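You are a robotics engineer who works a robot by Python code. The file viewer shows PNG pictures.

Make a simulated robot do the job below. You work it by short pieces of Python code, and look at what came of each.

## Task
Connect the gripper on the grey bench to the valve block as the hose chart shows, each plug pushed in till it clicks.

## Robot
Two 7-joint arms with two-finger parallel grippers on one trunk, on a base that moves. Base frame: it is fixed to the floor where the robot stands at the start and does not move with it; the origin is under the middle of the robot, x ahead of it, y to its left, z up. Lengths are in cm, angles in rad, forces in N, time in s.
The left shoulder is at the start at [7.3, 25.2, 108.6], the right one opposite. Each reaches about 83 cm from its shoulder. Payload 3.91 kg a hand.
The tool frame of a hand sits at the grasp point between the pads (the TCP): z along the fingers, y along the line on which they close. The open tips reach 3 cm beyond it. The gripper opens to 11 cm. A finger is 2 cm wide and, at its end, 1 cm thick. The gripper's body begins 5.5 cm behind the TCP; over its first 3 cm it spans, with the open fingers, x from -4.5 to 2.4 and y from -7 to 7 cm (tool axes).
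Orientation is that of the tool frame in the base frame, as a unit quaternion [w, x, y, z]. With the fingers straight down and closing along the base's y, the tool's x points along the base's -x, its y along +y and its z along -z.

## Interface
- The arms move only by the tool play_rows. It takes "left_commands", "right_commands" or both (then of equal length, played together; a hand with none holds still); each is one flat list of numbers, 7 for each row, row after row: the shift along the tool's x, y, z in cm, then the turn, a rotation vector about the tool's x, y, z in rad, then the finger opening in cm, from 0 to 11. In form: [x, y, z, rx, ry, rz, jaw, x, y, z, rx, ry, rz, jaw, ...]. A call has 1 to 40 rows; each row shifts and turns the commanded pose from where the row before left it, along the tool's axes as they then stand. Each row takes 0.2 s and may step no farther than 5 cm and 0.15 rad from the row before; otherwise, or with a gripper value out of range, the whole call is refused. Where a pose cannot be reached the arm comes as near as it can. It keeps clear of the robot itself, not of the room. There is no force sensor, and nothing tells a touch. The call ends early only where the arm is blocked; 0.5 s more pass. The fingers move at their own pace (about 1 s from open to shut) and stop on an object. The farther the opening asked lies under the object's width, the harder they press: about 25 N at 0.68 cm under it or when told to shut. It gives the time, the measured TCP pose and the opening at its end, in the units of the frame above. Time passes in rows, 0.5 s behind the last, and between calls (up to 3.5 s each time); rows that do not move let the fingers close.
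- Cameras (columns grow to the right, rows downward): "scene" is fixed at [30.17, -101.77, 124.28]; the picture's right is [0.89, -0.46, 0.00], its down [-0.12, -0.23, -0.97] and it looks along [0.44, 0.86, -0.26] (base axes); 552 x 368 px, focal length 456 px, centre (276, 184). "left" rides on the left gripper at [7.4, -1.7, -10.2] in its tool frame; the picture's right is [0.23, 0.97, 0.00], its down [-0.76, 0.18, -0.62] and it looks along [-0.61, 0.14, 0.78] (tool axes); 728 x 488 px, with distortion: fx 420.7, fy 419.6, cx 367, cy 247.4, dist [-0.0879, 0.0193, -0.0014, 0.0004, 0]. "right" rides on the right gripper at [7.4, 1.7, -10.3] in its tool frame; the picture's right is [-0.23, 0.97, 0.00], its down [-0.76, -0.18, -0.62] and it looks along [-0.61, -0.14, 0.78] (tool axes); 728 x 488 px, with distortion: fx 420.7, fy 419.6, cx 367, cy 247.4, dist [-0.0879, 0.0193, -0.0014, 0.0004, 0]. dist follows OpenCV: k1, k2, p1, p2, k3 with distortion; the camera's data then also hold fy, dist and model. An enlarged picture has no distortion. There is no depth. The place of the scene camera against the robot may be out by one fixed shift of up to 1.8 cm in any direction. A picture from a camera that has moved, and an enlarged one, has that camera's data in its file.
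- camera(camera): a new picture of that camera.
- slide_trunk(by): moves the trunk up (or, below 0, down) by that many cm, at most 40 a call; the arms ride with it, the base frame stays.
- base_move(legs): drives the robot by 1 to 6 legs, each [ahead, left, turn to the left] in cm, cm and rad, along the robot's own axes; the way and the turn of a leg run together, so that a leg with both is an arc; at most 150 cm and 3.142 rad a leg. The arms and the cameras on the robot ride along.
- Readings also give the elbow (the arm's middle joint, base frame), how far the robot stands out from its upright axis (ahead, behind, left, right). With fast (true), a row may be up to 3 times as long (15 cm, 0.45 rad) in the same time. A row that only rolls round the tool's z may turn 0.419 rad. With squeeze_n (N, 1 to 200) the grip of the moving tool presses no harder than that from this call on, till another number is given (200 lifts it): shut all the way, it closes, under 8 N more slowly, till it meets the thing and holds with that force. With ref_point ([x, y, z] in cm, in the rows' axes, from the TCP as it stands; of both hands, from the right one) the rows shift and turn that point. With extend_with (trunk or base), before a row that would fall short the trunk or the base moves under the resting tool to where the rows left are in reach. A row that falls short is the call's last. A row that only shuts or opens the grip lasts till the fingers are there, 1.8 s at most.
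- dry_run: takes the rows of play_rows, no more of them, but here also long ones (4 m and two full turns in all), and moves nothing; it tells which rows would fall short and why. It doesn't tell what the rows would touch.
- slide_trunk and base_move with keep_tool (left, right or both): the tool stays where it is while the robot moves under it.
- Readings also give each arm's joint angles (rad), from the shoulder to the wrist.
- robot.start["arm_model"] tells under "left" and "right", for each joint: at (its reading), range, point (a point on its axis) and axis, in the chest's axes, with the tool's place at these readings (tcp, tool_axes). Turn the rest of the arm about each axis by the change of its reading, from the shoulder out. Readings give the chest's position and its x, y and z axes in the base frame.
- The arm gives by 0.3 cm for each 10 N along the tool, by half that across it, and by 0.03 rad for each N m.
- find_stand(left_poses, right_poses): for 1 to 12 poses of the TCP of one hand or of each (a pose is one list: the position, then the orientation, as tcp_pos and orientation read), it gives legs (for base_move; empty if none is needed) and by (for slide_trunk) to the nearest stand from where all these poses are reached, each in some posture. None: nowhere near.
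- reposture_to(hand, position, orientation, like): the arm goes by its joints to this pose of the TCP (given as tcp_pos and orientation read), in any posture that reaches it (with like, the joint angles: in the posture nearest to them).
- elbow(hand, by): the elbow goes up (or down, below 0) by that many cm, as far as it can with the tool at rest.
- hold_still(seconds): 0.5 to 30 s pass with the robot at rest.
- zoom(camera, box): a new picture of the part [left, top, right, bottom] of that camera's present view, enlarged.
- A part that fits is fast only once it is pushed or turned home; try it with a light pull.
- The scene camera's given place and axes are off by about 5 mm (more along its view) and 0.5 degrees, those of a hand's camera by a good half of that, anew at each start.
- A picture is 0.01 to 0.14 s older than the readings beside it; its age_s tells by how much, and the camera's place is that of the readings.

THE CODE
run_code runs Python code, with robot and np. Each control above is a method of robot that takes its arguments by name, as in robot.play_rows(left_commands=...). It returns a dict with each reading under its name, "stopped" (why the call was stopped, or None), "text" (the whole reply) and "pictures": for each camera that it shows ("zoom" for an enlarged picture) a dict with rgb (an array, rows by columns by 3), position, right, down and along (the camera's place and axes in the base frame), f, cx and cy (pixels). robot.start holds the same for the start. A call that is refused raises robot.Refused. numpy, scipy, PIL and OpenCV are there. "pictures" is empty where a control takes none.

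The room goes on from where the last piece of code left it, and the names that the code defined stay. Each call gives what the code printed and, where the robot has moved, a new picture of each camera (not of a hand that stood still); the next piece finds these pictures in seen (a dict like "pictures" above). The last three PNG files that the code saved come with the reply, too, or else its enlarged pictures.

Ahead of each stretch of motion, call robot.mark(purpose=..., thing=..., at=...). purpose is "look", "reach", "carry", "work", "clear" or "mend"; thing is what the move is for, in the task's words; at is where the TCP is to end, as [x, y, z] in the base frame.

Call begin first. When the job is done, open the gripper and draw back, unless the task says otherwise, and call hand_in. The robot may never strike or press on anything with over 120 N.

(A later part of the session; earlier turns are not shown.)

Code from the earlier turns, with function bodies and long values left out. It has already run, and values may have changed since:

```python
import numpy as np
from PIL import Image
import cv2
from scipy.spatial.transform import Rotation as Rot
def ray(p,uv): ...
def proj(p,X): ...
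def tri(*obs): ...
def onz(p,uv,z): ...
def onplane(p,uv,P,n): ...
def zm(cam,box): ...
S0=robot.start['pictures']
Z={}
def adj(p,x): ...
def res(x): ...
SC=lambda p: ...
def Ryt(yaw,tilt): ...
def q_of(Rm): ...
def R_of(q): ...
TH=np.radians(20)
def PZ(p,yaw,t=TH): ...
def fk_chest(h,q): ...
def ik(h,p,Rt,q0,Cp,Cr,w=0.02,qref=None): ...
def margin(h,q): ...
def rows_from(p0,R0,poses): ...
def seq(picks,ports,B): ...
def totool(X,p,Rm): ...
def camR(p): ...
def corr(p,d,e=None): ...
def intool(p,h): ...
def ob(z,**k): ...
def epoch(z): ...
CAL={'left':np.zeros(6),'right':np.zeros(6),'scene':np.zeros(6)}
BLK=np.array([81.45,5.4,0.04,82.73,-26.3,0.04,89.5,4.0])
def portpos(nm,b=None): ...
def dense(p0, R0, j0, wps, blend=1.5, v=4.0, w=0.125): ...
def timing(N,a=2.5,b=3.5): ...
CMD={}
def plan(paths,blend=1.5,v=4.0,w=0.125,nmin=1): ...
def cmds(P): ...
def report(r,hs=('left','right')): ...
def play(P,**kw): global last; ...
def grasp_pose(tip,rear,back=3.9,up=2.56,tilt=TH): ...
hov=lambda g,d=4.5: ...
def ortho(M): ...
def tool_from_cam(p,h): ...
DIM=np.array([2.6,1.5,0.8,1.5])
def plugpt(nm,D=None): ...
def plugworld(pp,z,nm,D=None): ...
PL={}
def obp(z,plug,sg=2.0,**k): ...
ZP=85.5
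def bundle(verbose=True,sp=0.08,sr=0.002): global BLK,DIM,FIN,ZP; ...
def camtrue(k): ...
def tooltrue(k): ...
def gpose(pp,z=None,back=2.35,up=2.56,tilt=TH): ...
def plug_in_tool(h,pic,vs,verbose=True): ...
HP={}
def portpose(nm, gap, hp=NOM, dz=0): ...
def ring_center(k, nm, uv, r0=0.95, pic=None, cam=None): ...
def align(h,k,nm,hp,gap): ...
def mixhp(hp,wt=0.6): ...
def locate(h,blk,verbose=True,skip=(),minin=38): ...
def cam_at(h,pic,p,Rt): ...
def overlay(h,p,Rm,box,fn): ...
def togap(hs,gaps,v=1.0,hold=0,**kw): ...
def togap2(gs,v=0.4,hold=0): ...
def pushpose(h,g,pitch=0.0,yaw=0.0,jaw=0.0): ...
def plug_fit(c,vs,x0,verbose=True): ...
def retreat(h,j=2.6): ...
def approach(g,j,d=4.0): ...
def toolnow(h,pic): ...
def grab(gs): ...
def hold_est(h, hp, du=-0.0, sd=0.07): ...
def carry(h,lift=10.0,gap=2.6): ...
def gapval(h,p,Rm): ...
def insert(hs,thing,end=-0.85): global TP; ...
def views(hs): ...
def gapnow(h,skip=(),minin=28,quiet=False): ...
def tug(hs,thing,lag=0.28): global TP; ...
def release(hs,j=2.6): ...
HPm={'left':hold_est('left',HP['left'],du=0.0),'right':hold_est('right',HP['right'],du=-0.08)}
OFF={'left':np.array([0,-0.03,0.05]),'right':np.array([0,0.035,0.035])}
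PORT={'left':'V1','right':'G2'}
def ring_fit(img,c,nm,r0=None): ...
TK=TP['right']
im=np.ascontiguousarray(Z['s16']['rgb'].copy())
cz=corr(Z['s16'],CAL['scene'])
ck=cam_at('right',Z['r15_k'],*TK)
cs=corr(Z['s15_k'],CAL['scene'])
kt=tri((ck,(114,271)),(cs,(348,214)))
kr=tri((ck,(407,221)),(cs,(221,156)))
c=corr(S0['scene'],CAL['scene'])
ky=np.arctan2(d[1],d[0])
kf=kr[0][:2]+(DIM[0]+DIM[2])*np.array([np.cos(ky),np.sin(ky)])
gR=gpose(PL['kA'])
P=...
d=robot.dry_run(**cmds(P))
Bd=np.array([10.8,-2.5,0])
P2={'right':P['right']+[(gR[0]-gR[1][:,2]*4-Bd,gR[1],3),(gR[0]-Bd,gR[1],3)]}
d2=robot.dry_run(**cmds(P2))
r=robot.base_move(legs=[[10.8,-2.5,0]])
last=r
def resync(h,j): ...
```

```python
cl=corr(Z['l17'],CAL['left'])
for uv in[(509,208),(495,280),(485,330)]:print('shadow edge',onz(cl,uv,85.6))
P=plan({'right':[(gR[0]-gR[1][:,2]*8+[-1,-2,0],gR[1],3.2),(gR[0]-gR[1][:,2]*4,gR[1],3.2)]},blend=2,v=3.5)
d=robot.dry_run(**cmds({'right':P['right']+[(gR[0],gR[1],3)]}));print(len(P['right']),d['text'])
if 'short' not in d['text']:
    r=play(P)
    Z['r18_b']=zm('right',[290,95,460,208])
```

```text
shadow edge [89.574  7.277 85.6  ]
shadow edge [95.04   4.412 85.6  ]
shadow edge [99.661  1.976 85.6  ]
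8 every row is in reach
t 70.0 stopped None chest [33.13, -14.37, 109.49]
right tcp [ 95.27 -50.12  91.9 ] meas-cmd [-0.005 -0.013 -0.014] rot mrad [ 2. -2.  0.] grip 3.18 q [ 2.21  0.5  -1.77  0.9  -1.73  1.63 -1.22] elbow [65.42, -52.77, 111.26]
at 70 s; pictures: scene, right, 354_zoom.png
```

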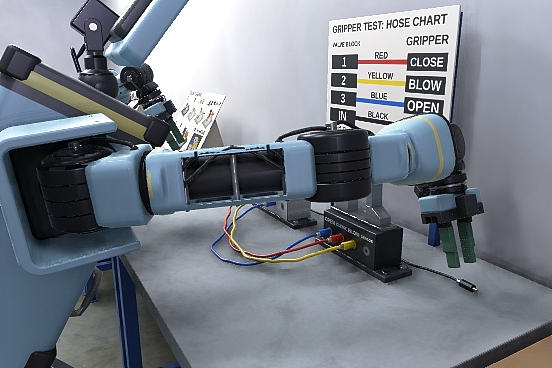

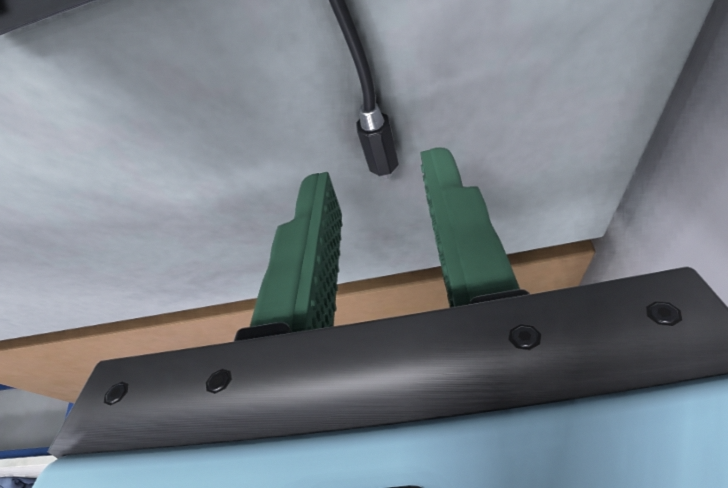

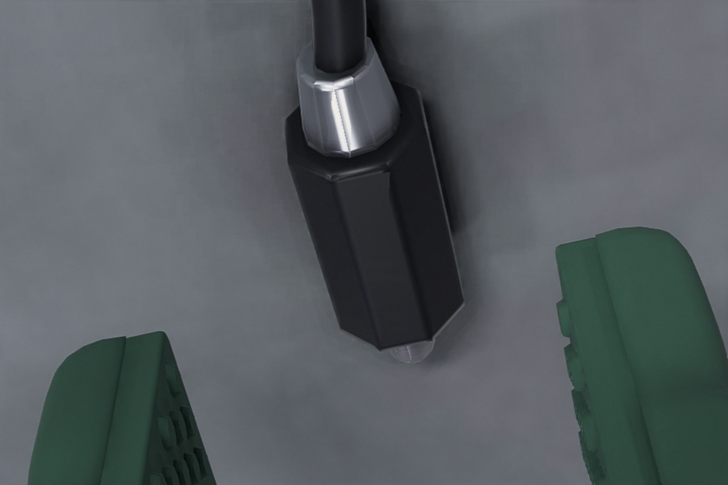

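```python
TN={'right':toolnow('right',Z['r18_b'])}
cr=cam_at('right',Z['r18_b'],*TN['right'])
PL['kA']=plug_fit(cr,dict(rtr=(332,178),rtl=(389,167),rur=(288,163),rul=(425,127),rdr=(285,119),rdl=(419,90),ftr=(381,351),ftl=(432,339),fur=(341,328),ful=(465,303)),PL['kA'])
CMD['right']=(*TN['right'],3.2)
gR=gpose(PL['kA'],back=2.4,up=2.53)
P=grab({'right':(gR[0],gR[1],2.5)})
robot.mark(purpose='reach',thing='black lead plug',at=[float(a) for a in gR[0]])
r=play(P)
Z['r19_b']=zm('right',[300,138,460,245])
```

```text
right cam-cmd [-0.008 -0.03  -0.015] tcp-cmd [-0.005 -0.013 -0.014]
plug [ 95.437 -53.878  -1.536] rms 1.3
t 71.7 stopped None chest [32.98, -14.33, 109.65]
right tcp [ 95.23 -51.5   88.11] meas-cmd [-0.123 -0.02  -0.016] rot mrad [ 1.  1. -5.] grip 1.29 q [ 2.15  0.5  -1.78  0.88 -1.75  1.57 -1.22] elbow [65.56, -52.84, 109.54]
at 72 s; pictures: scene, right, 357_zoom.png
```

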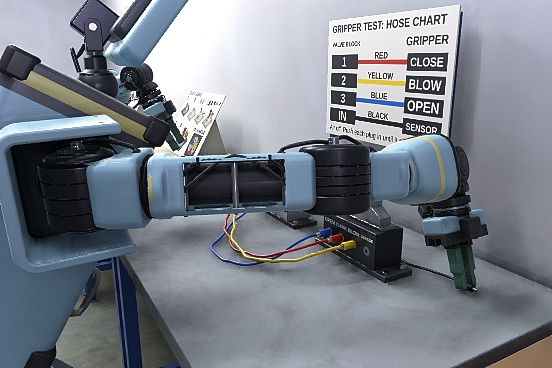

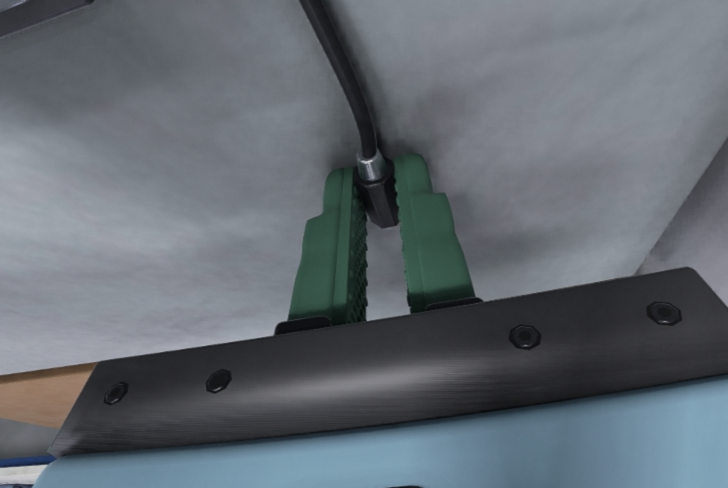

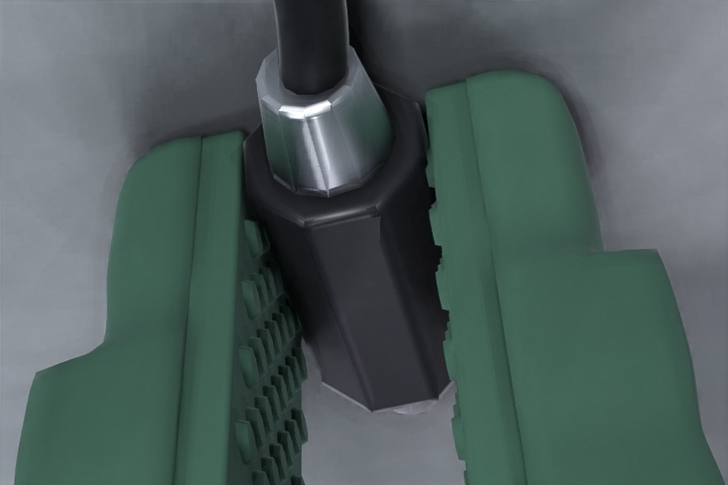

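```python
HP['right']=plug_in_tool('right',Z['r19_b'],dict(rtr=(305,226),rtl=(380,213),rur=(246,200),rul=(427,160),rdr=(244,141),rdl=(420,104),ftr=(371,413),ftl=(437,399),fur=(321,381)))
HPm['right']=hold_est('right',HP['right'],du=0.03)
def Rypr(y,p,r_): return Rot.from_euler('ZYX',[y,-p,r_],degrees=True).as_matrix()@Ryt(0,TH)
p0,R0_,_=CMD['right']
W=[(p0+[0,-1,2.5],R0_,0),(np.array([95,-58,93.]),Rypr(-88,0,8),0),(np.array([94.5,-67,104.]),Rypr(-78,15,22),0),(np.array([93.5,-66,136.]),Rypr(-45,58,12),0)]
P=plan({'right':W},blend=3,v=3.2)
d=robot.dry_run(**cmds(P));print(len(P['right']),d['text'])
Cp2=np.array(last['chest position']);Cr2=ortho(np.array(last['chest axes']).T)
def sim(h,poses,q0,step=2):
    q=np.array(q0)
    for i,(p,Rm,j) in enumerate(poses):
        q,e,ps=ik(h,p,Rm,q,Cp2,Cr2)
        if i%step==0 or i==len(poses)-1:print(i,p.round(0),'e %.2f'%e,q.round(2),'elbow',ps[3].round(0),'wrist',ps[5].round(0))
    return q
qq=sim('right',P['right'],last['right_joint angles'])
```

```text
right plug front in tool [-1.476  0.     3.286] rot [0.005 0.004 0.007] sd [0.055 0.014 0.078 0.01  0.008 0.005] rms px 1.1
right along/left/up against nominal [ 0.131  0.003 -0.001]
20 every row is in reach
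0 [ 95. -52.  89.] e 0.00 [ 2.16  0.51 -1.78  0.87 -1.75  1.56 -1.23] elbow [ 65. -53. 109.] wrist [ 95. -45. 106.]
2 [ 95. -56.  92.] e 0.00 [ 2.22  0.62 -1.77  0.97 -1.78  1.54 -1.24] elbow [ 63. -56. 111.] wrist [ 93. -49. 110.]
4 [ 95. -60.  96.] e 0.00 [ 2.29  0.77 -1.78  1.11 -1.87  1.47 -1.27] elbow [ 61. -60. 113.] wrist [ 90. -53. 113.]
6 [ 95. -64. 101.] e 0.00 [ 2.38  0.88 -1.79  1.22 -1.99  1.41 -1.34] elbow [ 58. -63. 114.] wrist [ 88. -56. 116.]
8 [ 94. -67. 107.] e 0.00 [ 2.47  0.94 -1.8   1.3  -2.09  1.37 -1.44] elbow [ 56. -65. 116.] wrist [ 85. -57. 120.]
10 [ 94. -67. 113.] e 0.00 [ 2.57  0.95 -1.8   1.34 -2.17  1.38 -1.56] elbow [ 55. -65. 118.] wrist [ 83. -56. 125.]
12 [ 94. -67. 119.] e 0.00 [ 2.66  0.94 -1.8   1.35 -2.23  1.37 -1.69] elbow [ 54. -65. 120.] wrist [ 82. -56. 129.]
14 [ 94. -66. 126.] e 0.00 [ 2.74  0.93 -1.8   1.33 -2.28  1.32 -1.84] elbow [ 53. -64. 121.] wrist [ 80. -55. 133.]
16 [ 94. -66. 132.] e 0.00 [ 2.81  0.9  -1.79  1.29 -2.31  1.25 -2.01] elbow [ 53. -64. 123.] wrist [ 79. -55. 137.]
18 [ 94. -66. 136.] e 0.00 [ 2.85  0.88 -1.78  1.24 -2.31  1.19 -2.11] elbow [ 53. -63. 124.] wrist [ 78. -56. 139.]
19 [ 94. -66. 136.] e 0.00 [ 2.85  0.88 -1.78  1.24 -2.31  1.18 -2.12] elbow [ 52. -63. 124.] wrist [ 78. -56. 140.]
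at 72 s; pictures: scene
```

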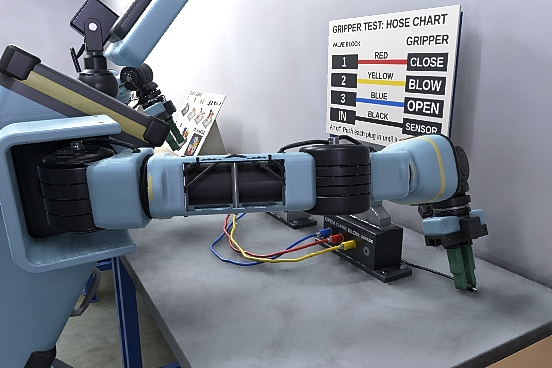

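```python
P=plan({'right':W[:2]},blend=1.5,v=2.5)
robot.mark(purpose='carry',thing='black lead out from behind the blocks',at=[float(a) for a in W[-1][0]])
r=play(P)
Z['s20']=zm('scene',[280,165,400,245])
Z['l20']=zm('left',[20,160,140,240])
```

```text
t 73.6 stopped None chest [33.02, -14.33, 109.65]
right tcp [ 94.87 -58.07  93.06] meas-cmd [-0.13 -0.07  0.06] rot mrad [-1. -4. -2.] grip 1.28 q [ 2.24  0.7  -1.76  1.03 -1.81  1.5  -1.23] elbow [62.31, -58.57, 111.45]
at 74 s; pictures: scene, right, 362_zoom.png, 363_zoom.png
```

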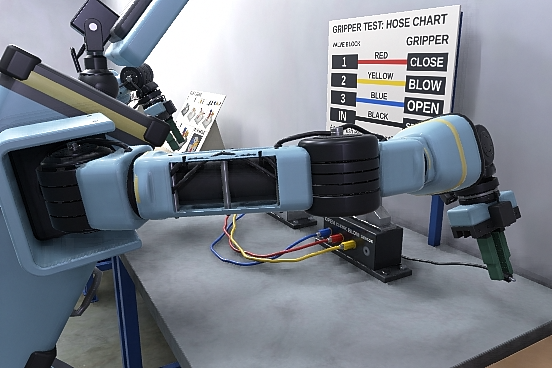

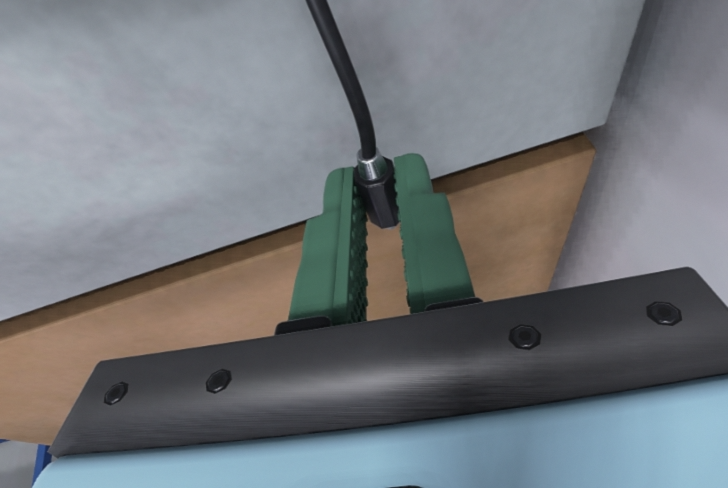

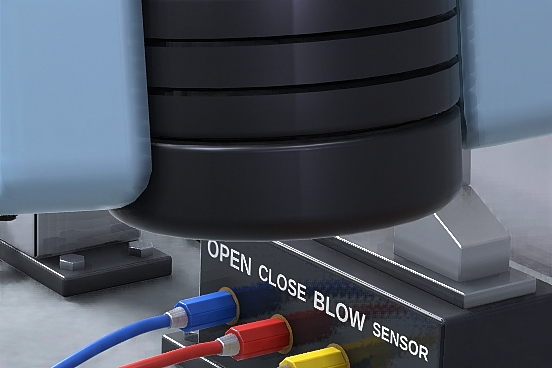

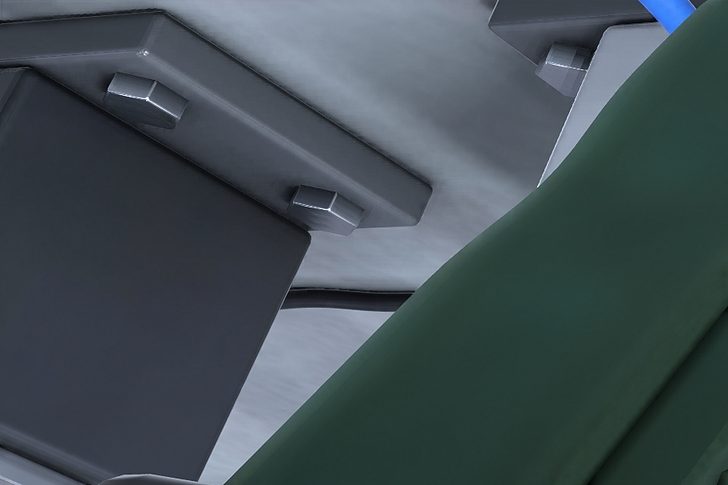

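```python
P=plan({'right':W[2:]},blend=3,v=3.2)
r=play(P)
Z['s21']=zm('scene',[330,150,552,320])
```

```text
t 77.5 stopped None chest [33.01, -14.34, 109.63]
right tcp [ 93.4  -65.97 136.09] meas-cmd [-0.1   0.03  0.09] rot mrad [ 4. -1. -1.] grip 1.28 q [ 2.74  0.89 -1.58  1.25 -2.4   1.24 -2.17] elbow [53.6, -63.57, 122.33]
at 78 s; pictures: scene, right, 366_zoom.png
```

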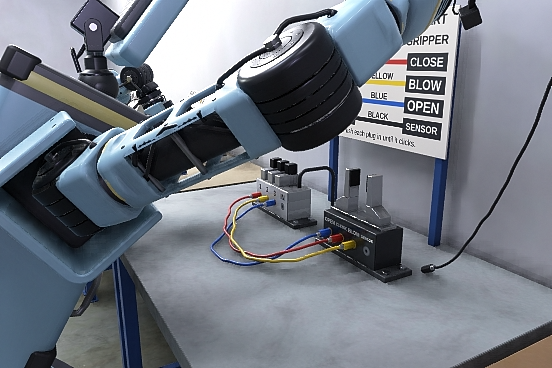

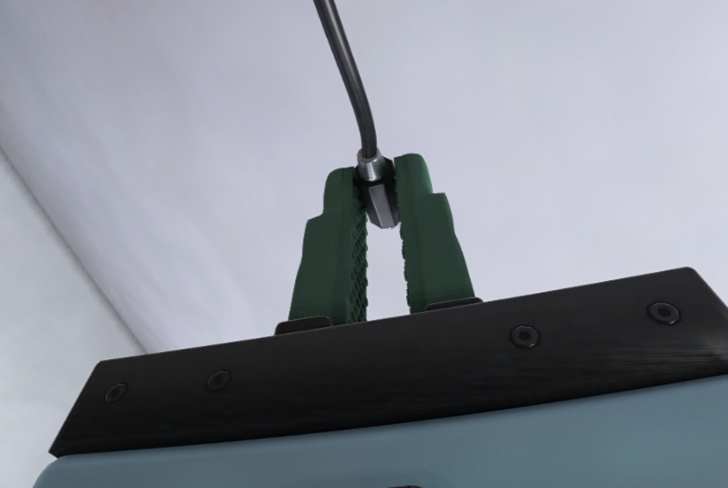

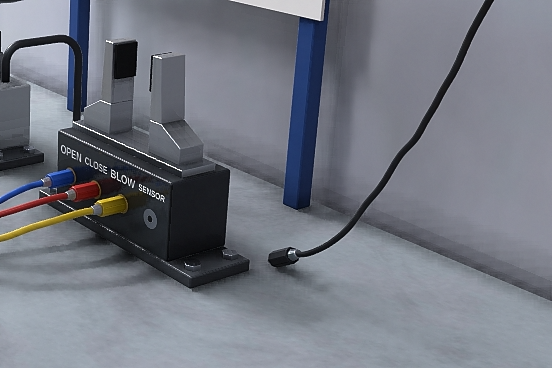

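```python
cs=corr(Z['s21'],CAL['scene'])
Brear=onz(cs,(298,255),ZP);print('B rear',Brear,'front',onz(cs,(272,260),ZP))
Arear=lambda p,Rm:p+Rm@(HPm['right'][0]+HPm['right'][1]@plugpt('rear'))
Lc=np.linalg.norm(Arear(*CMD['right'][:2])-Brear);print('chord',Lc)
def trail(poses,B0,Lc):
    B=B0.copy();out=[]
    for p,Rm,_ in poses:
        A=Arear(p,Rm);hh=A[2]-B[2];sp=np.sqrt(max(Lc**2-hh**2,0));d=B[:2]-A[:2]
        if np.linalg.norm(d)>sp:B[:2]=A[:2]+d/np.linalg.norm(d)*sp
        out.append(np.r_[B[:2],np.degrees(np.arctan2(d[1],d[0])),np.linalg.norm(A-B)])
    return np.array(out)
PORT['right']='V3';OFF['right']=np.array([0,0.03,0.04]);h='right'
a,Ra=portpose('V3',2.2,HPm[h]);b,_=portpose('V3',7,HPm[h],dz=6.5);c,_=portpose('V3',3.7,HPm[h],dz=0.7)
W=[(np.array([86,-72,137.]),Rypr(-45,58,12),0),(np.array([64,-66,137.]),Rypr(-45,58,10),0),(np.array([62,-48,135.]),Rypr(-25,52,0),0),(np.array([67,-22,120.]),Rypr(0,25,0),0),(b,Ra,0),(c,Ra,0),(a+OFF[h],Ra,0)]
P=plan({'right':W},blend=3,v=3.8)
d=robot.dry_run(**cmds(P));print(len(P['right']),d['text'])
qq=sim('right',P['right'],last['right_joint angles'],3)
print(trail(P['right'],Brear,Lc)[::2].round(0))
```

```text
B rear [ 95.704 -44.634  85.596] front [ 92.886 -44.3    85.596]
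chord 53.13548596365074
33 right hand would fall short: row 12, 13, 14, 15, 21, 22, 23, 24, 25, 26, 27, 28, 29, 30 (row 12: joint 1, 6 at its end (1 is at the shoulder); short by 2.5 cm and 0.035 rad; another posture of the arm reaches the last pose; with extend_with the robot looks for a place from which the rows are in reach)
0 [ 93. -66. 136.] e 0.00 [ 2.74  0.91 -1.58  1.25 -2.39  1.24 -2.19] elbow [ 53. -64. 122.] wrist [ 77. -56. 140.]
3 [ 85. -71. 137.] e 0.00 [ 2.84  1.13 -1.54  1.47 -2.34  1.33 -2.29] elbow [ 47. -68. 120.] wrist [ 69. -61. 141.]
6 [ 73. -69. 137.] e 0.00 [ 2.97  1.3  -1.47  1.83 -2.28  1.6  -2.28] elbow [ 42. -71. 118.] wrist [ 58. -58. 141.]
9 [ 64. -63. 137.] e 0.00 [ 2.97  1.34 -1.23  2.08 -2.15  1.91 -2.26] elbow [ 41. -71. 117.] wrist [ 49. -53. 141.]
12 [ 62. -52. 135.] e 1.56 [ 2.97  1.19 -1.16  2.22 -1.93  2.01 -2.06] elbow [ 44. -69. 121.] wrist [ 46. -45. 140.]
15 [ 63. -42. 131.] e 1.64 [ 2.97  0.97 -1.2   2.27 -1.69  2.01 -1.78] elbow [ 48. -65. 125.] wrist [ 47. -37. 139.]
18 [ 65. -32. 126.] e 0.00 [ 2.91  0.71 -1.27  2.24 -1.55  1.96 -1.55] elbow [ 53. -59. 129.] wrist [ 50. -29. 137.]
21 [ 67. -23. 120.] e 0.00 [ 2.78  0.48 -1.32  2.16 -1.55  1.81 -1.46] elbow [ 58. -52. 128.] wrist [ 53. -22. 133.]
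24 [ 69. -16. 111.] e 0.00 [ 2.62  0.3  -1.44  2.06 -1.61  1.71 -1.39] elbow [ 63. -46. 125.] wrist [ 59. -16. 127.]
27 [ 72. -10. 102.] e 0.00 [ 2.44  0.12 -1.55  1.86 -1.66  1.6  -1.43] elbow [ 66. -41. 120.] wrist [ 64. -10. 119.]
30 [76. -7. 93.] e 0.00 [ 2.28  0.04 -1.67  1.66 -1.76  1.47 -1.53] elbow [ 68. -38. 114.] wrist [ 70.  -7. 111.]
32 [78. -7. 92.] e 0.00 [ 2.25  0.03 -1.7   1.61 -1.78  1.44 -1.57] elbow [ 68. -37. 113.] wrist [ 71.  -7. 110.]
[[ 96. -45.  87.  53.]
 [ 95. -51.  76.  53.]
 [ 93. -54.  58.  53.]
 [ 90. -57.  39.  53.]
 [ 86. -59.  24.  53.]
 [ 86. -59.   4.  53.]
 [ 86. -59. -16.  53.]
 [ 86. -59. -32.  52.]
 [ 86. -59. -44.  51.]
 [ 86. -59. -54.  50.]
 [ 86. -59. -61.  51.]
 [ 86. -59. -66.  52.]
 [ 86. -59. -69.  52.]
 [ 86. -59. -72.  53.]
 [ 85. -58. -75.  53.]
 [ 85. -58. -79.  53.]
 [ 85. -58. -81.  52.]]
at 78 s; pictures: scene
```

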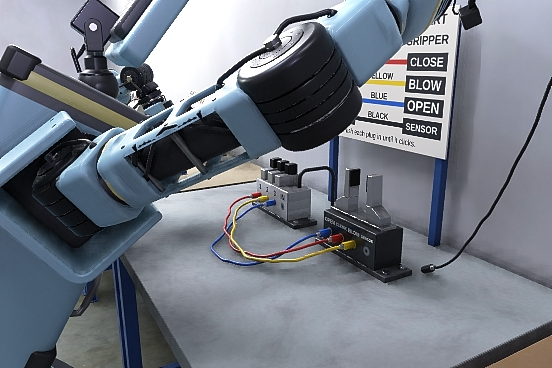

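```python
for W in ([(np.array([88,-68,141.]),Rypr(-30,68,5),0),(np.array([68,-60,141.5]),Rypr(0,70,0),0),(np.array([66,-42,139.]),Rypr(12,62,0),0),(np.array([69,-20,121.]),Rypr(10,32,0),0),(b,Ra,0),(c,Ra,0),(a+OFF[h],Ra,0)],
          [(np.array([88,-68,141.]),Rypr(-30,68,5),0),(np.array([66,-60,141.5]),Rypr(5,72,0),0),(np.array([66,-40,138.]),Rypr(20,65,0),0),(np.array([70,-16,120.]),Rypr(15,35,0),0),(b,Ra,0),(c,Ra,0),(a+OFF[h],Ra,0)]):
    P=plan({'right':W},blend=3,v=3.8)
    d=robot.dry_run(**cmds(P));print(len(P['right']),d['text'])
    qq=sim('right',P['right'],last['right_joint angles'],3)
    print(trail(P['right'],Brear,Lc)[::3].round(0).tolist())
```

```text
32 right hand would fall short: row 16, 17, 18, 19, 20, 21, 23, 24, 25, 26, 27, 28, 29, 30, 31, 32 (row 16: the arm would meet the robot's body; short by 0.6 cm and 0.017 rad; another posture of the arm reaches the last pose; with extend_with the robot looks for a place from which the rows are in reach)
0 [ 93. -66. 136.] e 0.00 [ 2.75  0.91 -1.58  1.26 -2.4   1.22 -2.2 ] elbow [ 53. -64. 122.] wrist [ 77. -56. 140.]
3 [ 85. -67. 141.] e 0.00 [ 2.85  1.14 -1.51  1.53 -2.28  1.12 -2.41] elbow [ 47. -69. 120.] wrist [ 67. -60. 142.]
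6 [ 74. -63. 141.] e 0.00 [ 2.97  1.35 -1.4   1.82 -2.    1.19 -2.54] elbow [ 41. -71. 117.] wrist [ 56. -60. 142.]
9 [ 67. -55. 141.] e 0.00 [ 2.97  1.38 -1.22  2.01 -1.77  1.32 -2.51] elbow [ 40. -72. 116.] wrist [ 49. -56. 142.]
12 [ 66. -44. 139.] e 0.00 [ 2.97  1.2  -1.18  2.13 -1.71  1.41 -2.28] elbow [ 44. -70. 120.] wrist [ 48. -47. 142.]
15 [ 67. -35. 133.] e 0.00 [ 2.95  0.98 -1.25  2.23 -1.69  1.52 -2.  ] elbow [ 48. -66. 125.] wrist [ 49. -38. 139.]
18 [ 68. -26. 126.] e 0.00 [ 2.91  0.72 -1.35  2.24 -1.67  1.58 -1.74] elbow [ 53. -59. 128.] wrist [ 52. -29. 135.]
21 [ 69. -18. 118.] e 0.00 [ 2.81  0.45 -1.45  2.15 -1.65  1.57 -1.55] elbow [ 58. -51. 129.] wrist [ 56. -21. 131.]
24 [ 71. -13. 109.] e 0.00 [ 2.65  0.25 -1.57  2.01 -1.64  1.53 -1.45] elbow [ 63. -45. 126.] wrist [ 60. -14. 124.]
27 [73. -8. 99.] e 0.00 [ 2.46  0.07 -1.67  1.78 -1.62  1.46 -1.46] elbow [ 66. -39. 120.] wrist [ 66.  -8. 117.]
30 [77. -7. 92.] e 0.00 [ 2.33  0.02 -1.77  1.62 -1.71  1.37 -1.54] elbow [ 67. -37. 116.] wrist [ 71.  -7. 110.]
31 [78. -7. 92.] e 0.00 [ 2.33  0.02 -1.78  1.61 -1.71  1.36 -1.55] elbow [ 67. -37. 115.] wrist [ 71.  -7. 110.]
[[96.0, -46.0, 87.0, 53.0], [87.0, -67.0, 52.0, 54.0], [76.0, -63.0, -24.0, 54.0], [69.0, -55.0, -74.0, 53.0], [69.0, -55.0, -83.0, 53.0], [69.0, -55.0, -87.0, 50.0], [69.0, -55.0, -89.0, 48.0], [69.0, -55.0, -91.0, 47.0], [69.0, -55.0, -92.0, 47.0], [69.0, -55.0, -93.0, 48.0], [69.0, -55.0, -98.0, 49.0]]
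33 right hand would fall short: row 17, 18, 19, 20, 21, 22, 23, 25, 26, 27, 28, 29, 30, 31, 32, 33 (row 17: the arm would meet the robot's body; short by 1.1 cm and 0.017 rad; another posture of the arm reaches the last pose; with extend_with the robot looks for a place from which the rows are in reach)
0 [ 93. -66. 136.] e 0.00 [ 2.75  0.91 -1.58  1.26 -2.4   1.22 -2.2 ] elbow [ 53. -64. 122.] wrist [ 77. -56. 140.]
3 [ 85. -67. 141.] e 0.00 [ 2.85  1.14 -1.5   1.52 -2.28  1.11 -2.41] elbow [ 47. -69. 120.] wrist [ 67. -60. 141.]
6 [ 75. -63. 141.] e 0.00 [ 2.96  1.37 -1.4   1.82 -1.98  1.15 -2.56] elbow [ 41. -71. 116.] wrist [ 56. -61. 141.]
9 [ 66. -57. 141.] e 0.00 [ 2.97  1.46 -1.21  2.   -1.69  1.21 -2.62] elbow [ 38. -72. 114.] wrist [ 47. -59. 141.]
12 [ 66. -46. 139.] e 0.00 [ 2.97  1.32 -1.21  2.15 -1.66  1.23 -2.39] elbow [ 41. -71. 118.] wrist [ 48. -51. 140.]
15 [ 67. -36. 135.] e 0.00 [ 2.96  1.11 -1.26  2.25 -1.71  1.29 -2.12] elbow [ 45. -68. 122.] wrist [ 49. -42. 138.]
18 [ 68. -27. 128.] e 0.00 [ 2.93  0.83 -1.36  2.29 -1.75  1.41 -1.83] elbow [ 51. -62. 127.] wrist [ 51. -32. 135.]
21 [ 70. -18. 122.] e 0.00 [ 2.87  0.52 -1.46  2.2  -1.75  1.46 -1.63] elbow [ 56. -53. 130.] wrist [ 54. -23. 132.]
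24 [ 71. -13. 112.] e 0.00 [ 2.75  0.29 -1.57  2.06 -1.69  1.47 -1.48] elbow [ 61. -46. 128.] wrist [ 58. -15. 126.]
27 [ 72.  -9. 102.] e 0.00 [ 2.56  0.11 -1.67  1.85 -1.62  1.45 -1.44] elbow [ 65. -40. 123.] wrist [ 64.  -9. 119.]
30 [76. -7. 93.] e 0.00 [ 2.39  0.02 -1.78  1.66 -1.66  1.36 -1.52] elbow [ 67. -37. 117.] wrist [ 70.  -7. 111.]
32 [78. -7. 92.] e 0.00 [ 2.36  0.01 -1.81  1.61 -1.68  1.33 -1.55] elbow [ 67. -37. 116.] wrist [ 71.  -7. 110.]
[[96.0, -46.0, 87.0, 53.0], [87.0, -67.0, 53.0, 54.0], [77.0, -63.0, -23.0, 54.0], [68.0, -57.0, -64.0, 54.0], [68.0, -57.0, -88.0, 53.0], [68.0, -57.0, -90.0, 52.0], [68.0, -57.0, -92.0, 50.0], [68.0, -57.0, -93.0, 51.0], [68.0, -57.0, -94.0, 50.0], [68.0, -57.0, -94.0, 50.0], [68.0, -57.0, -98.0, 50.0]]
at 78 s; pictures: scene
```

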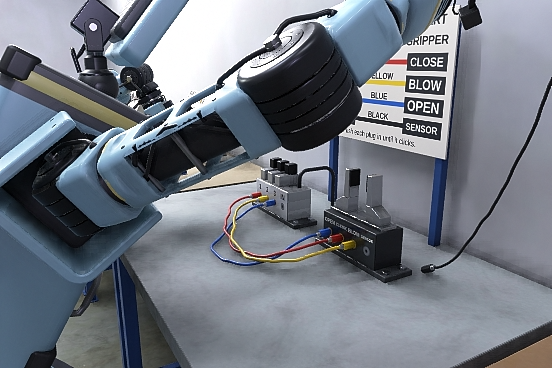

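```python
def sweep(D):
    W=[(np.array([83,-63,141.]),Rypr(-30,68,5),0),(np.array([70,-57,141.3]),Rypr(-5,70,0),0),(np.array([69,-41,137.5]),Rypr(5,62,0),0),(np.array([70,-19,120.]),Rypr(5,32,0),0),(b,Ra,0),(c,Ra,0),(a+OFF[h],Ra,0)]
    return [(p-D,R_,j) for p,R_,j in W]
for D in([-9,0,0],[-9,4,0],[-9,7,0],[-7,7,0]):
    D=np.array(D);P=plan({'right':sweep(D)},blend=3,v=3.8)
    P2={'right':P['right']+[(portpose('V3',-0.8,HPm[h])[0]-D,Ra,0)]}
    d=robot.dry_run(**cmds(P2));print(D,len(P['right']),d['text'])
    print(trail([(p+D,R_,j) for p,R_,j in P['right']],Brear,Lc)[::3].round(0).tolist())
```

```text
[-9  0  0] 29 every row is in reach
[[94.0, -47.0, 66.0, 53.0], [81.0, -62.0, 29.0, 54.0], [72.0, -55.0, -53.0, 53.0], [72.0, -55.0, -83.0, 52.0], [72.0, -55.0, -86.0, 49.0], [72.0, -55.0, -87.0, 48.0], [72.0, -55.0, -87.0, 48.0], [72.0, -55.0, -88.0, 47.0], [72.0, -55.0, -90.0, 49.0], [72.0, -55.0, -95.0, 49.0]]
[-9  4  0] 29 every row is in reach
[[96.0, -45.0, 62.0, 53.0], [81.0, -62.0, 33.0, 54.0], [72.0, -55.0, -54.0, 53.0], [72.0, -55.0, -83.0, 52.0], [72.0, -55.0, -86.0, 49.0], [72.0, -55.0, -87.0, 48.0], [72.0, -55.0, -87.0, 48.0], [72.0, -55.0, -89.0, 47.0], [72.0, -55.0, -90.0, 49.0], [72.0, -55.0, -95.0, 49.0]]
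[-9  7  0] 29 every row is in reach
[[96.0, -45.0, 58.0, 52.0], [81.0, -62.0, 35.0, 54.0], [72.0, -55.0, -55.0, 53.0], [72.0, -55.0, -84.0, 52.0], [72.0, -55.0, -86.0, 49.0], [72.0, -55.0, -87.0, 47.0], [72.0, -55.0, -87.0, 48.0], [72.0, -55.0, -89.0, 47.0], [72.0, -55.0, -90.0, 48.0], [72.0, -55.0, -95.0, 48.0]]
[-7  7  0] 29 every row is in reach
[[96.0, -45.0, 63.0, 52.0], [81.0, -62.0, 35.0, 54.0], [72.0, -55.0, -53.0, 53.0], [72.0, -55.0, -83.0, 52.0], [72.0, -55.0, -86.0, 49.0], [72.0, -55.0, -87.0, 48.0], [72.0, -55.0, -87.0, 48.0], [72.0, -55.0, -89.0, 47.0], [72.0, -55.0, -90.0, 49.0], [72.0, -55.0, -95.0, 49.0]]
at 78 s; pictures: scene
```

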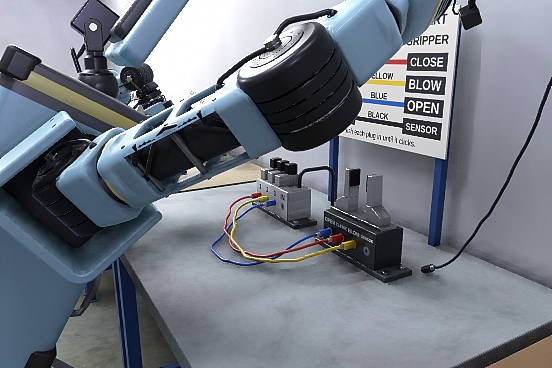

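```python
robot.mark(purpose='carry',thing='black lead to port IN',at=[float(x) for x in a])
r=robot.base_move(legs=[[-9,3,0]]);last=r;print(r['robot x, y, heading'],r['stopped'])
resync('left',11.0);resync('right',0.0)
W=[(np.array([80,-64,141.]),Rypr(-30,68,5),0),(np.array([67,-57,141.3]),Rypr(-5,70,0),0),(np.array([67,-41,137.5]),Rypr(5,62,0),0),(np.array([69,-19,120.]),Rypr(5,32,0),0),(b,Ra,0),(c,Ra,0),(a+OFF[h],Ra,0)]
P=plan({'right':W},blend=3,v=3.4)
d=robot.dry_run(**cmds(P));print(len(P['right']),d['text'])
if 'short' not in d['text']:
    r=play(P)
    TP={'right':gapnow('right',minin=24)}
    overlay('right',*TP['right'],[300,155,465,265],'oR.png')
```

```text
[18.61, -11.56, 0.002] None
left [ 54.981  27.304 104.12 ] [ 54.93  27.32 104.07]
right [ 84.405 -62.835 135.983] [ 84.3  -62.96 136.07]
32 every row is in reach
t 86.7 stopped None chest [24.15, -11.34, 109.65]
right tcp [77.67 -6.81 92.1 ] meas-cmd [0.03  0.026 0.185] rot mrad [-1.  2.  4.] grip 1.28 q [ 2.13  0.06 -1.55  1.32 -1.89  1.48 -1.89] elbow [59.2, -35.21, 109.18]
right rings [('V0', 0.904, 66), ('V1', 0.904, 64), ('V2', 0.904, 61), ('V3', 0.904, 42)] corr [-0.059  0.046  0.013] [0.5 0.1 0.1] cost 0.5
right plug front - port [-2.208  0.163  0.231] gap if concentric 1.902 commanded [-2.199  0.03   0.04 ] axis [ 1.     0.003 -0.001]
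at 87 s; pictures: scene, right, left, oR.png
```

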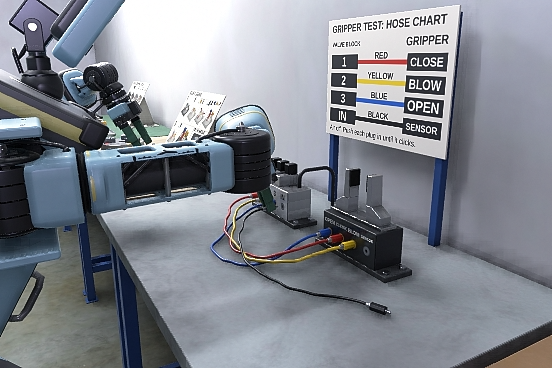

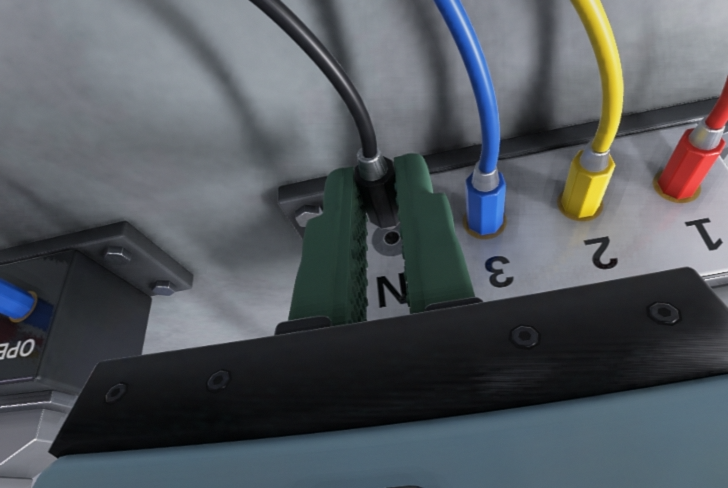

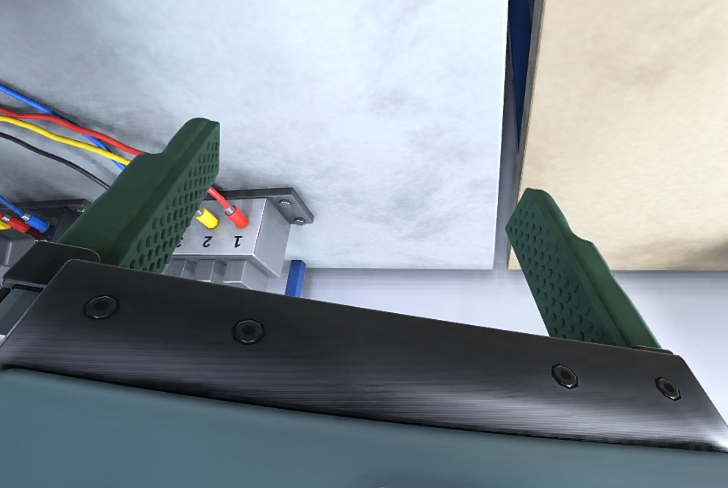

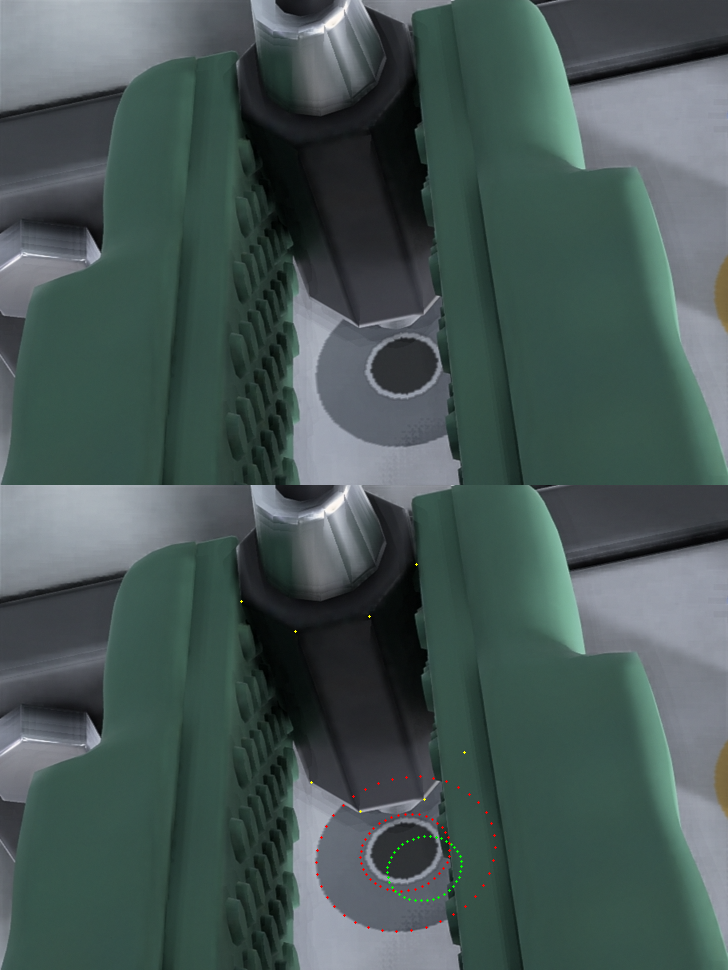

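```python
def insert(hs,thing,end=-0.8,gs=(1.7,0.95,0.3),ok=0.78):
    global TP
    for h in hs:CMD[h]=(*TP[h],0.0)
    P=plan({h:[pushpose(h,gs[0]),pushpose(h,gs[1]),pushpose(h,gs[2],0.004)] for h in hs},v=0.6,blend=0.1)
    robot.mark(purpose='work',thing=thing,at=[float(a) for a in pushpose(hs[-1],0)[0]])
    play(P);TP={h:gapnow(h) for h in hs}
    if all(gapval(h,*TP[h])[0]>-ok for h in hs):
        play(plan({h:[pushpose(h,end,0.015)] for h in hs},v=0.6));TP={h:gapnow(h) for h in hs}
    else:print('not pressed: a plug has not entered far enough')
insert(['right'],'black plug into port IN');views(['right'])
```

```text
t 88.3 stopped None chest [23.94, -11.4, 109.57]
right tcp [79.18 -6.65 91.86] meas-cmd [-0.349  0.121 -0.042] rot mrad [ 3. -1. -6.] grip 1.28 q [ 2.12  0.03 -1.55  1.25 -1.89  1.46 -1.94] elbow [59.27, -34.58, 108.91]
right rings [('V0', 0.904, 56), ('V1', 0.904, 64), ('V2', 0.904, 62)] corr [-0.017 -0.078  0.021] [ 0.3  0.  -0. ] cost 0.5
right plug front - port [-0.585  0.048  0.009] gap if concentric 0.574 commanded [-0.299  0.03   0.037] axis [ 1.    -0.003  0.004]
t 89.1 stopped None chest [23.8, -11.44, 109.57]
right tcp [79.78 -6.71 92.  ] meas-cmd [-0.82   0.023  0.133] rot mrad [-2. 19. -1.] grip 1.28 q [ 2.12  0.02 -1.55  1.2  -1.89  1.46 -1.97] elbow [59.24, -33.83, 108.77]
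right rings [('V1', 0.904, 64), ('V2', 0.904, 61)] corr [-0.014 -0.128 -0.066] [-0.3  0.1 -0.1] cost 1.3
right plug front - port [-0.042  0.043  0.015] gap if concentric 0.023 commanded [0.801 0.03  0.03 ] axis [ 1.    -0.001  0.003]
at 89 s; pictures: scene, right, oR.png
```

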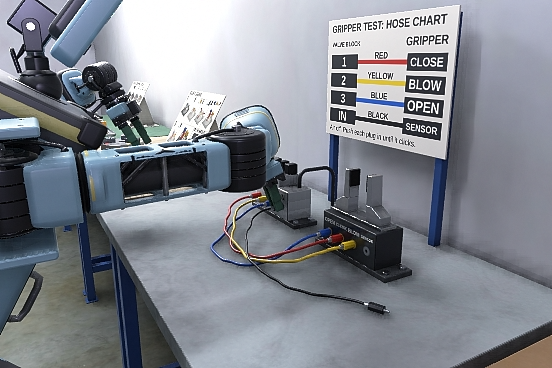

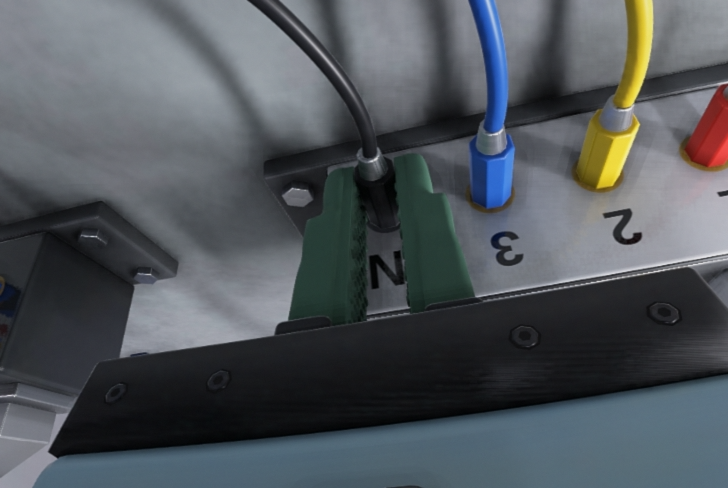

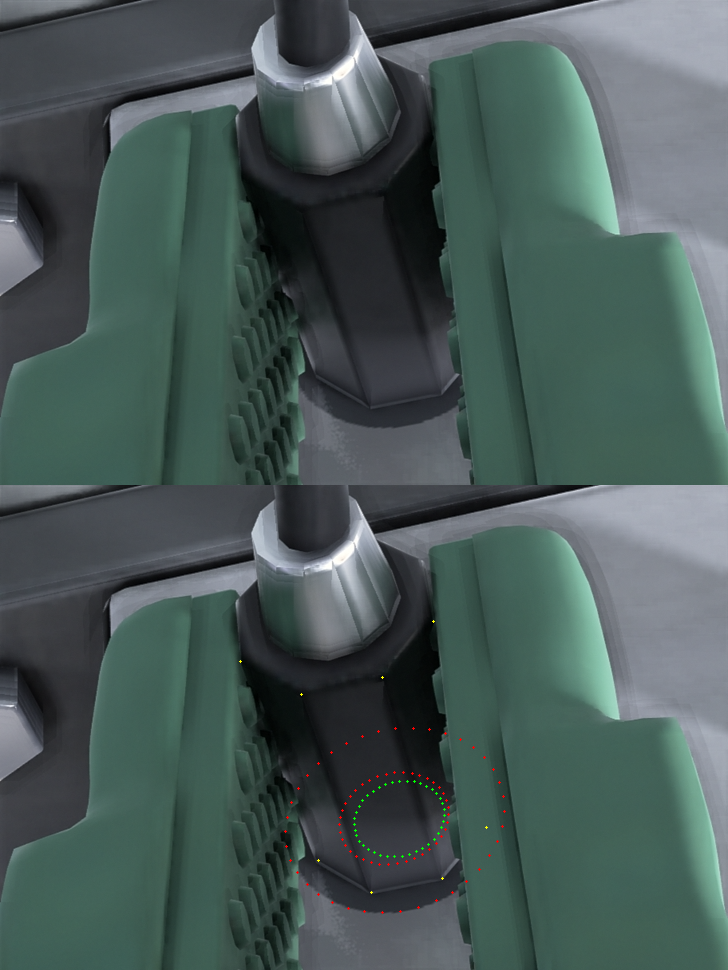

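```python
tug(['right'],'light pull on the black plug in IN',0.26)
Z['s22']=zm('scene',[335,278,427,339])
```

```text
t 89.7 stopped None chest [24.14, -11.32, 109.55]
right tcp [79.78 -6.73 92.  ] meas-cmd [0.223 0.041 0.06 ] rot mrad [ 3. -6.  2.] grip 1.28 q [ 2.12  0.03 -1.55  1.22 -1.89  1.46 -1.96] elbow [59.21, -34.47, 109.04]
right rings [('V1', 0.904, 64), ('V2', 0.904, 60)] corr [-0.013 -0.044  0.008] [ 0.1  0.  -0. ] cost 0.2
right plug front - port [-0.039  0.04   0.018] gap if concentric 0.015 commanded [-0.301  0.03   0.046] axis [ 1.     0.001 -0.004]
at 90 s; pictures: scene, 403_zoom.png, 404_zoom.png, 405_zoom.png
```

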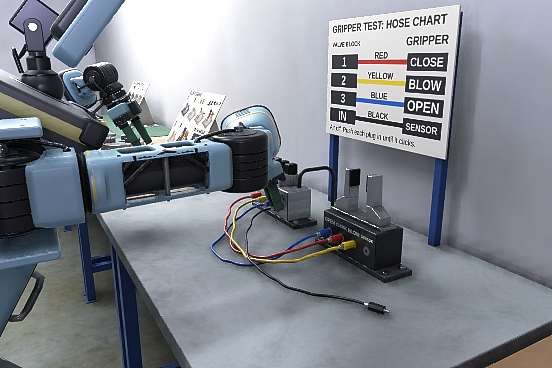

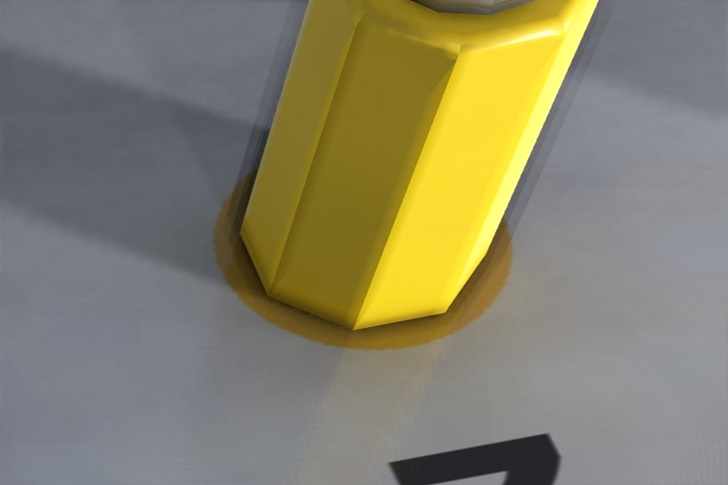

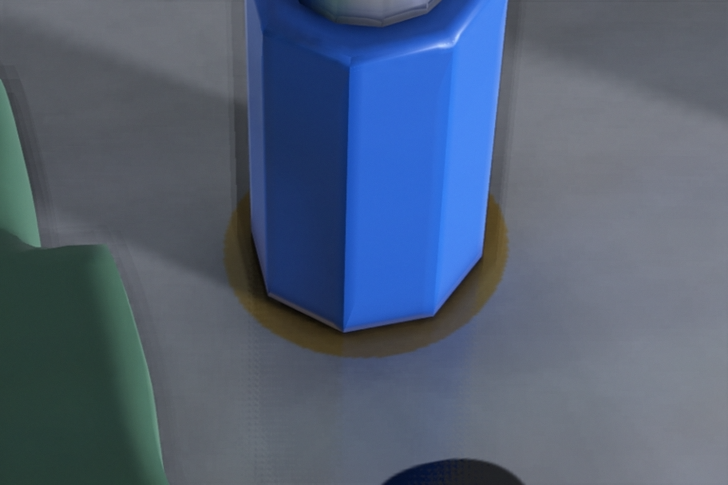

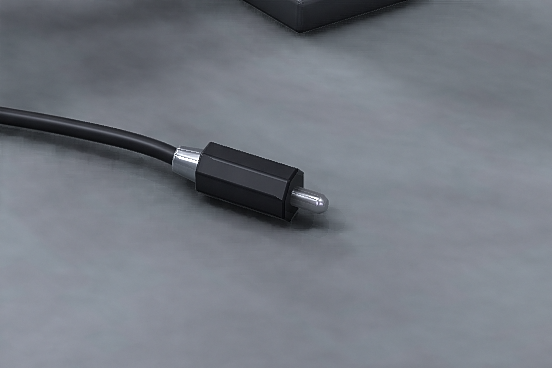

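```python
def seatzoom(h,p,Rm,nm,fn):
    full=robot.camera(camera=h)['pictures'][h];Rb=Rot.from_rotvec([0,0,BLK[2] if nm[0]=='V' else BLK[5]]).as_matrix()
    u,v=proj(cam_at(h,full,p,Rm),portpos(nm)-Rb[:,0]*0.9);u=np.clip(u,68,660)
    z=zm(h,[u-66,v-44,u+66,v+44]);c=cam_at(h,z,p,Rm);f=ring_fit(z['rgb'],c,nm)
    sh=f[0]-proj(c,portpos(nm)) if f is not None and f[2]>25 else np.zeros(2)
    S_=3;im=np.array(Image.fromarray(z['rgb']).resize((728*S_,z['rgb'].shape[0]*S_),Image.BICUBIC));im=(255*(im/255.)**0.7).astype(np.uint8)
    for g,col in((0,(0,255,0)),(0.1,(255,0,255))):
        for u in proj(c,[portpos(nm)+Rb@(plugpt(k)-[g,0,0]) for k in('ftl','ftr','ful','fur','rtl','rtr','rul','rur','rdl','rdr')])+sh:cv2.circle(im,(int(u[0]*S_),int(u[1]*S_)),3,col,-1)
    u0=int((proj(c,portpos(nm)-Rb[:,0]*1.2)[0]+sh[0])*S_);u0=np.clip(u0,600,728*S_-600);print(nm,'ring shift',sh,f[2] if f else None)
    return im[:,u0-600:u0+600]
ims=[seatzoom('right',*TP['right'],nm,None) for nm in('V2','V1')]
Image.fromarray(np.hstack(ims)).resize((1600,970),Image.LANCZOS).save('t.png')
zs=zm('scene',[240,180,300,220]);Image.fromarray(zs['rgb']).resize((1104,736),Image.BICUBIC).save('t2.png')
zs=zm('scene',[305,215,375,262]);Image.fromarray(zs['rgb']).resize((1104,736),Image.BICUBIC).save('t3.png')
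```

```text
V2 ring shift [0.519 0.43 ] 61
V1 ring shift [-0.514 -0.125] 64
at 90 s; pictures: t.png, t2.png, t3.png
```

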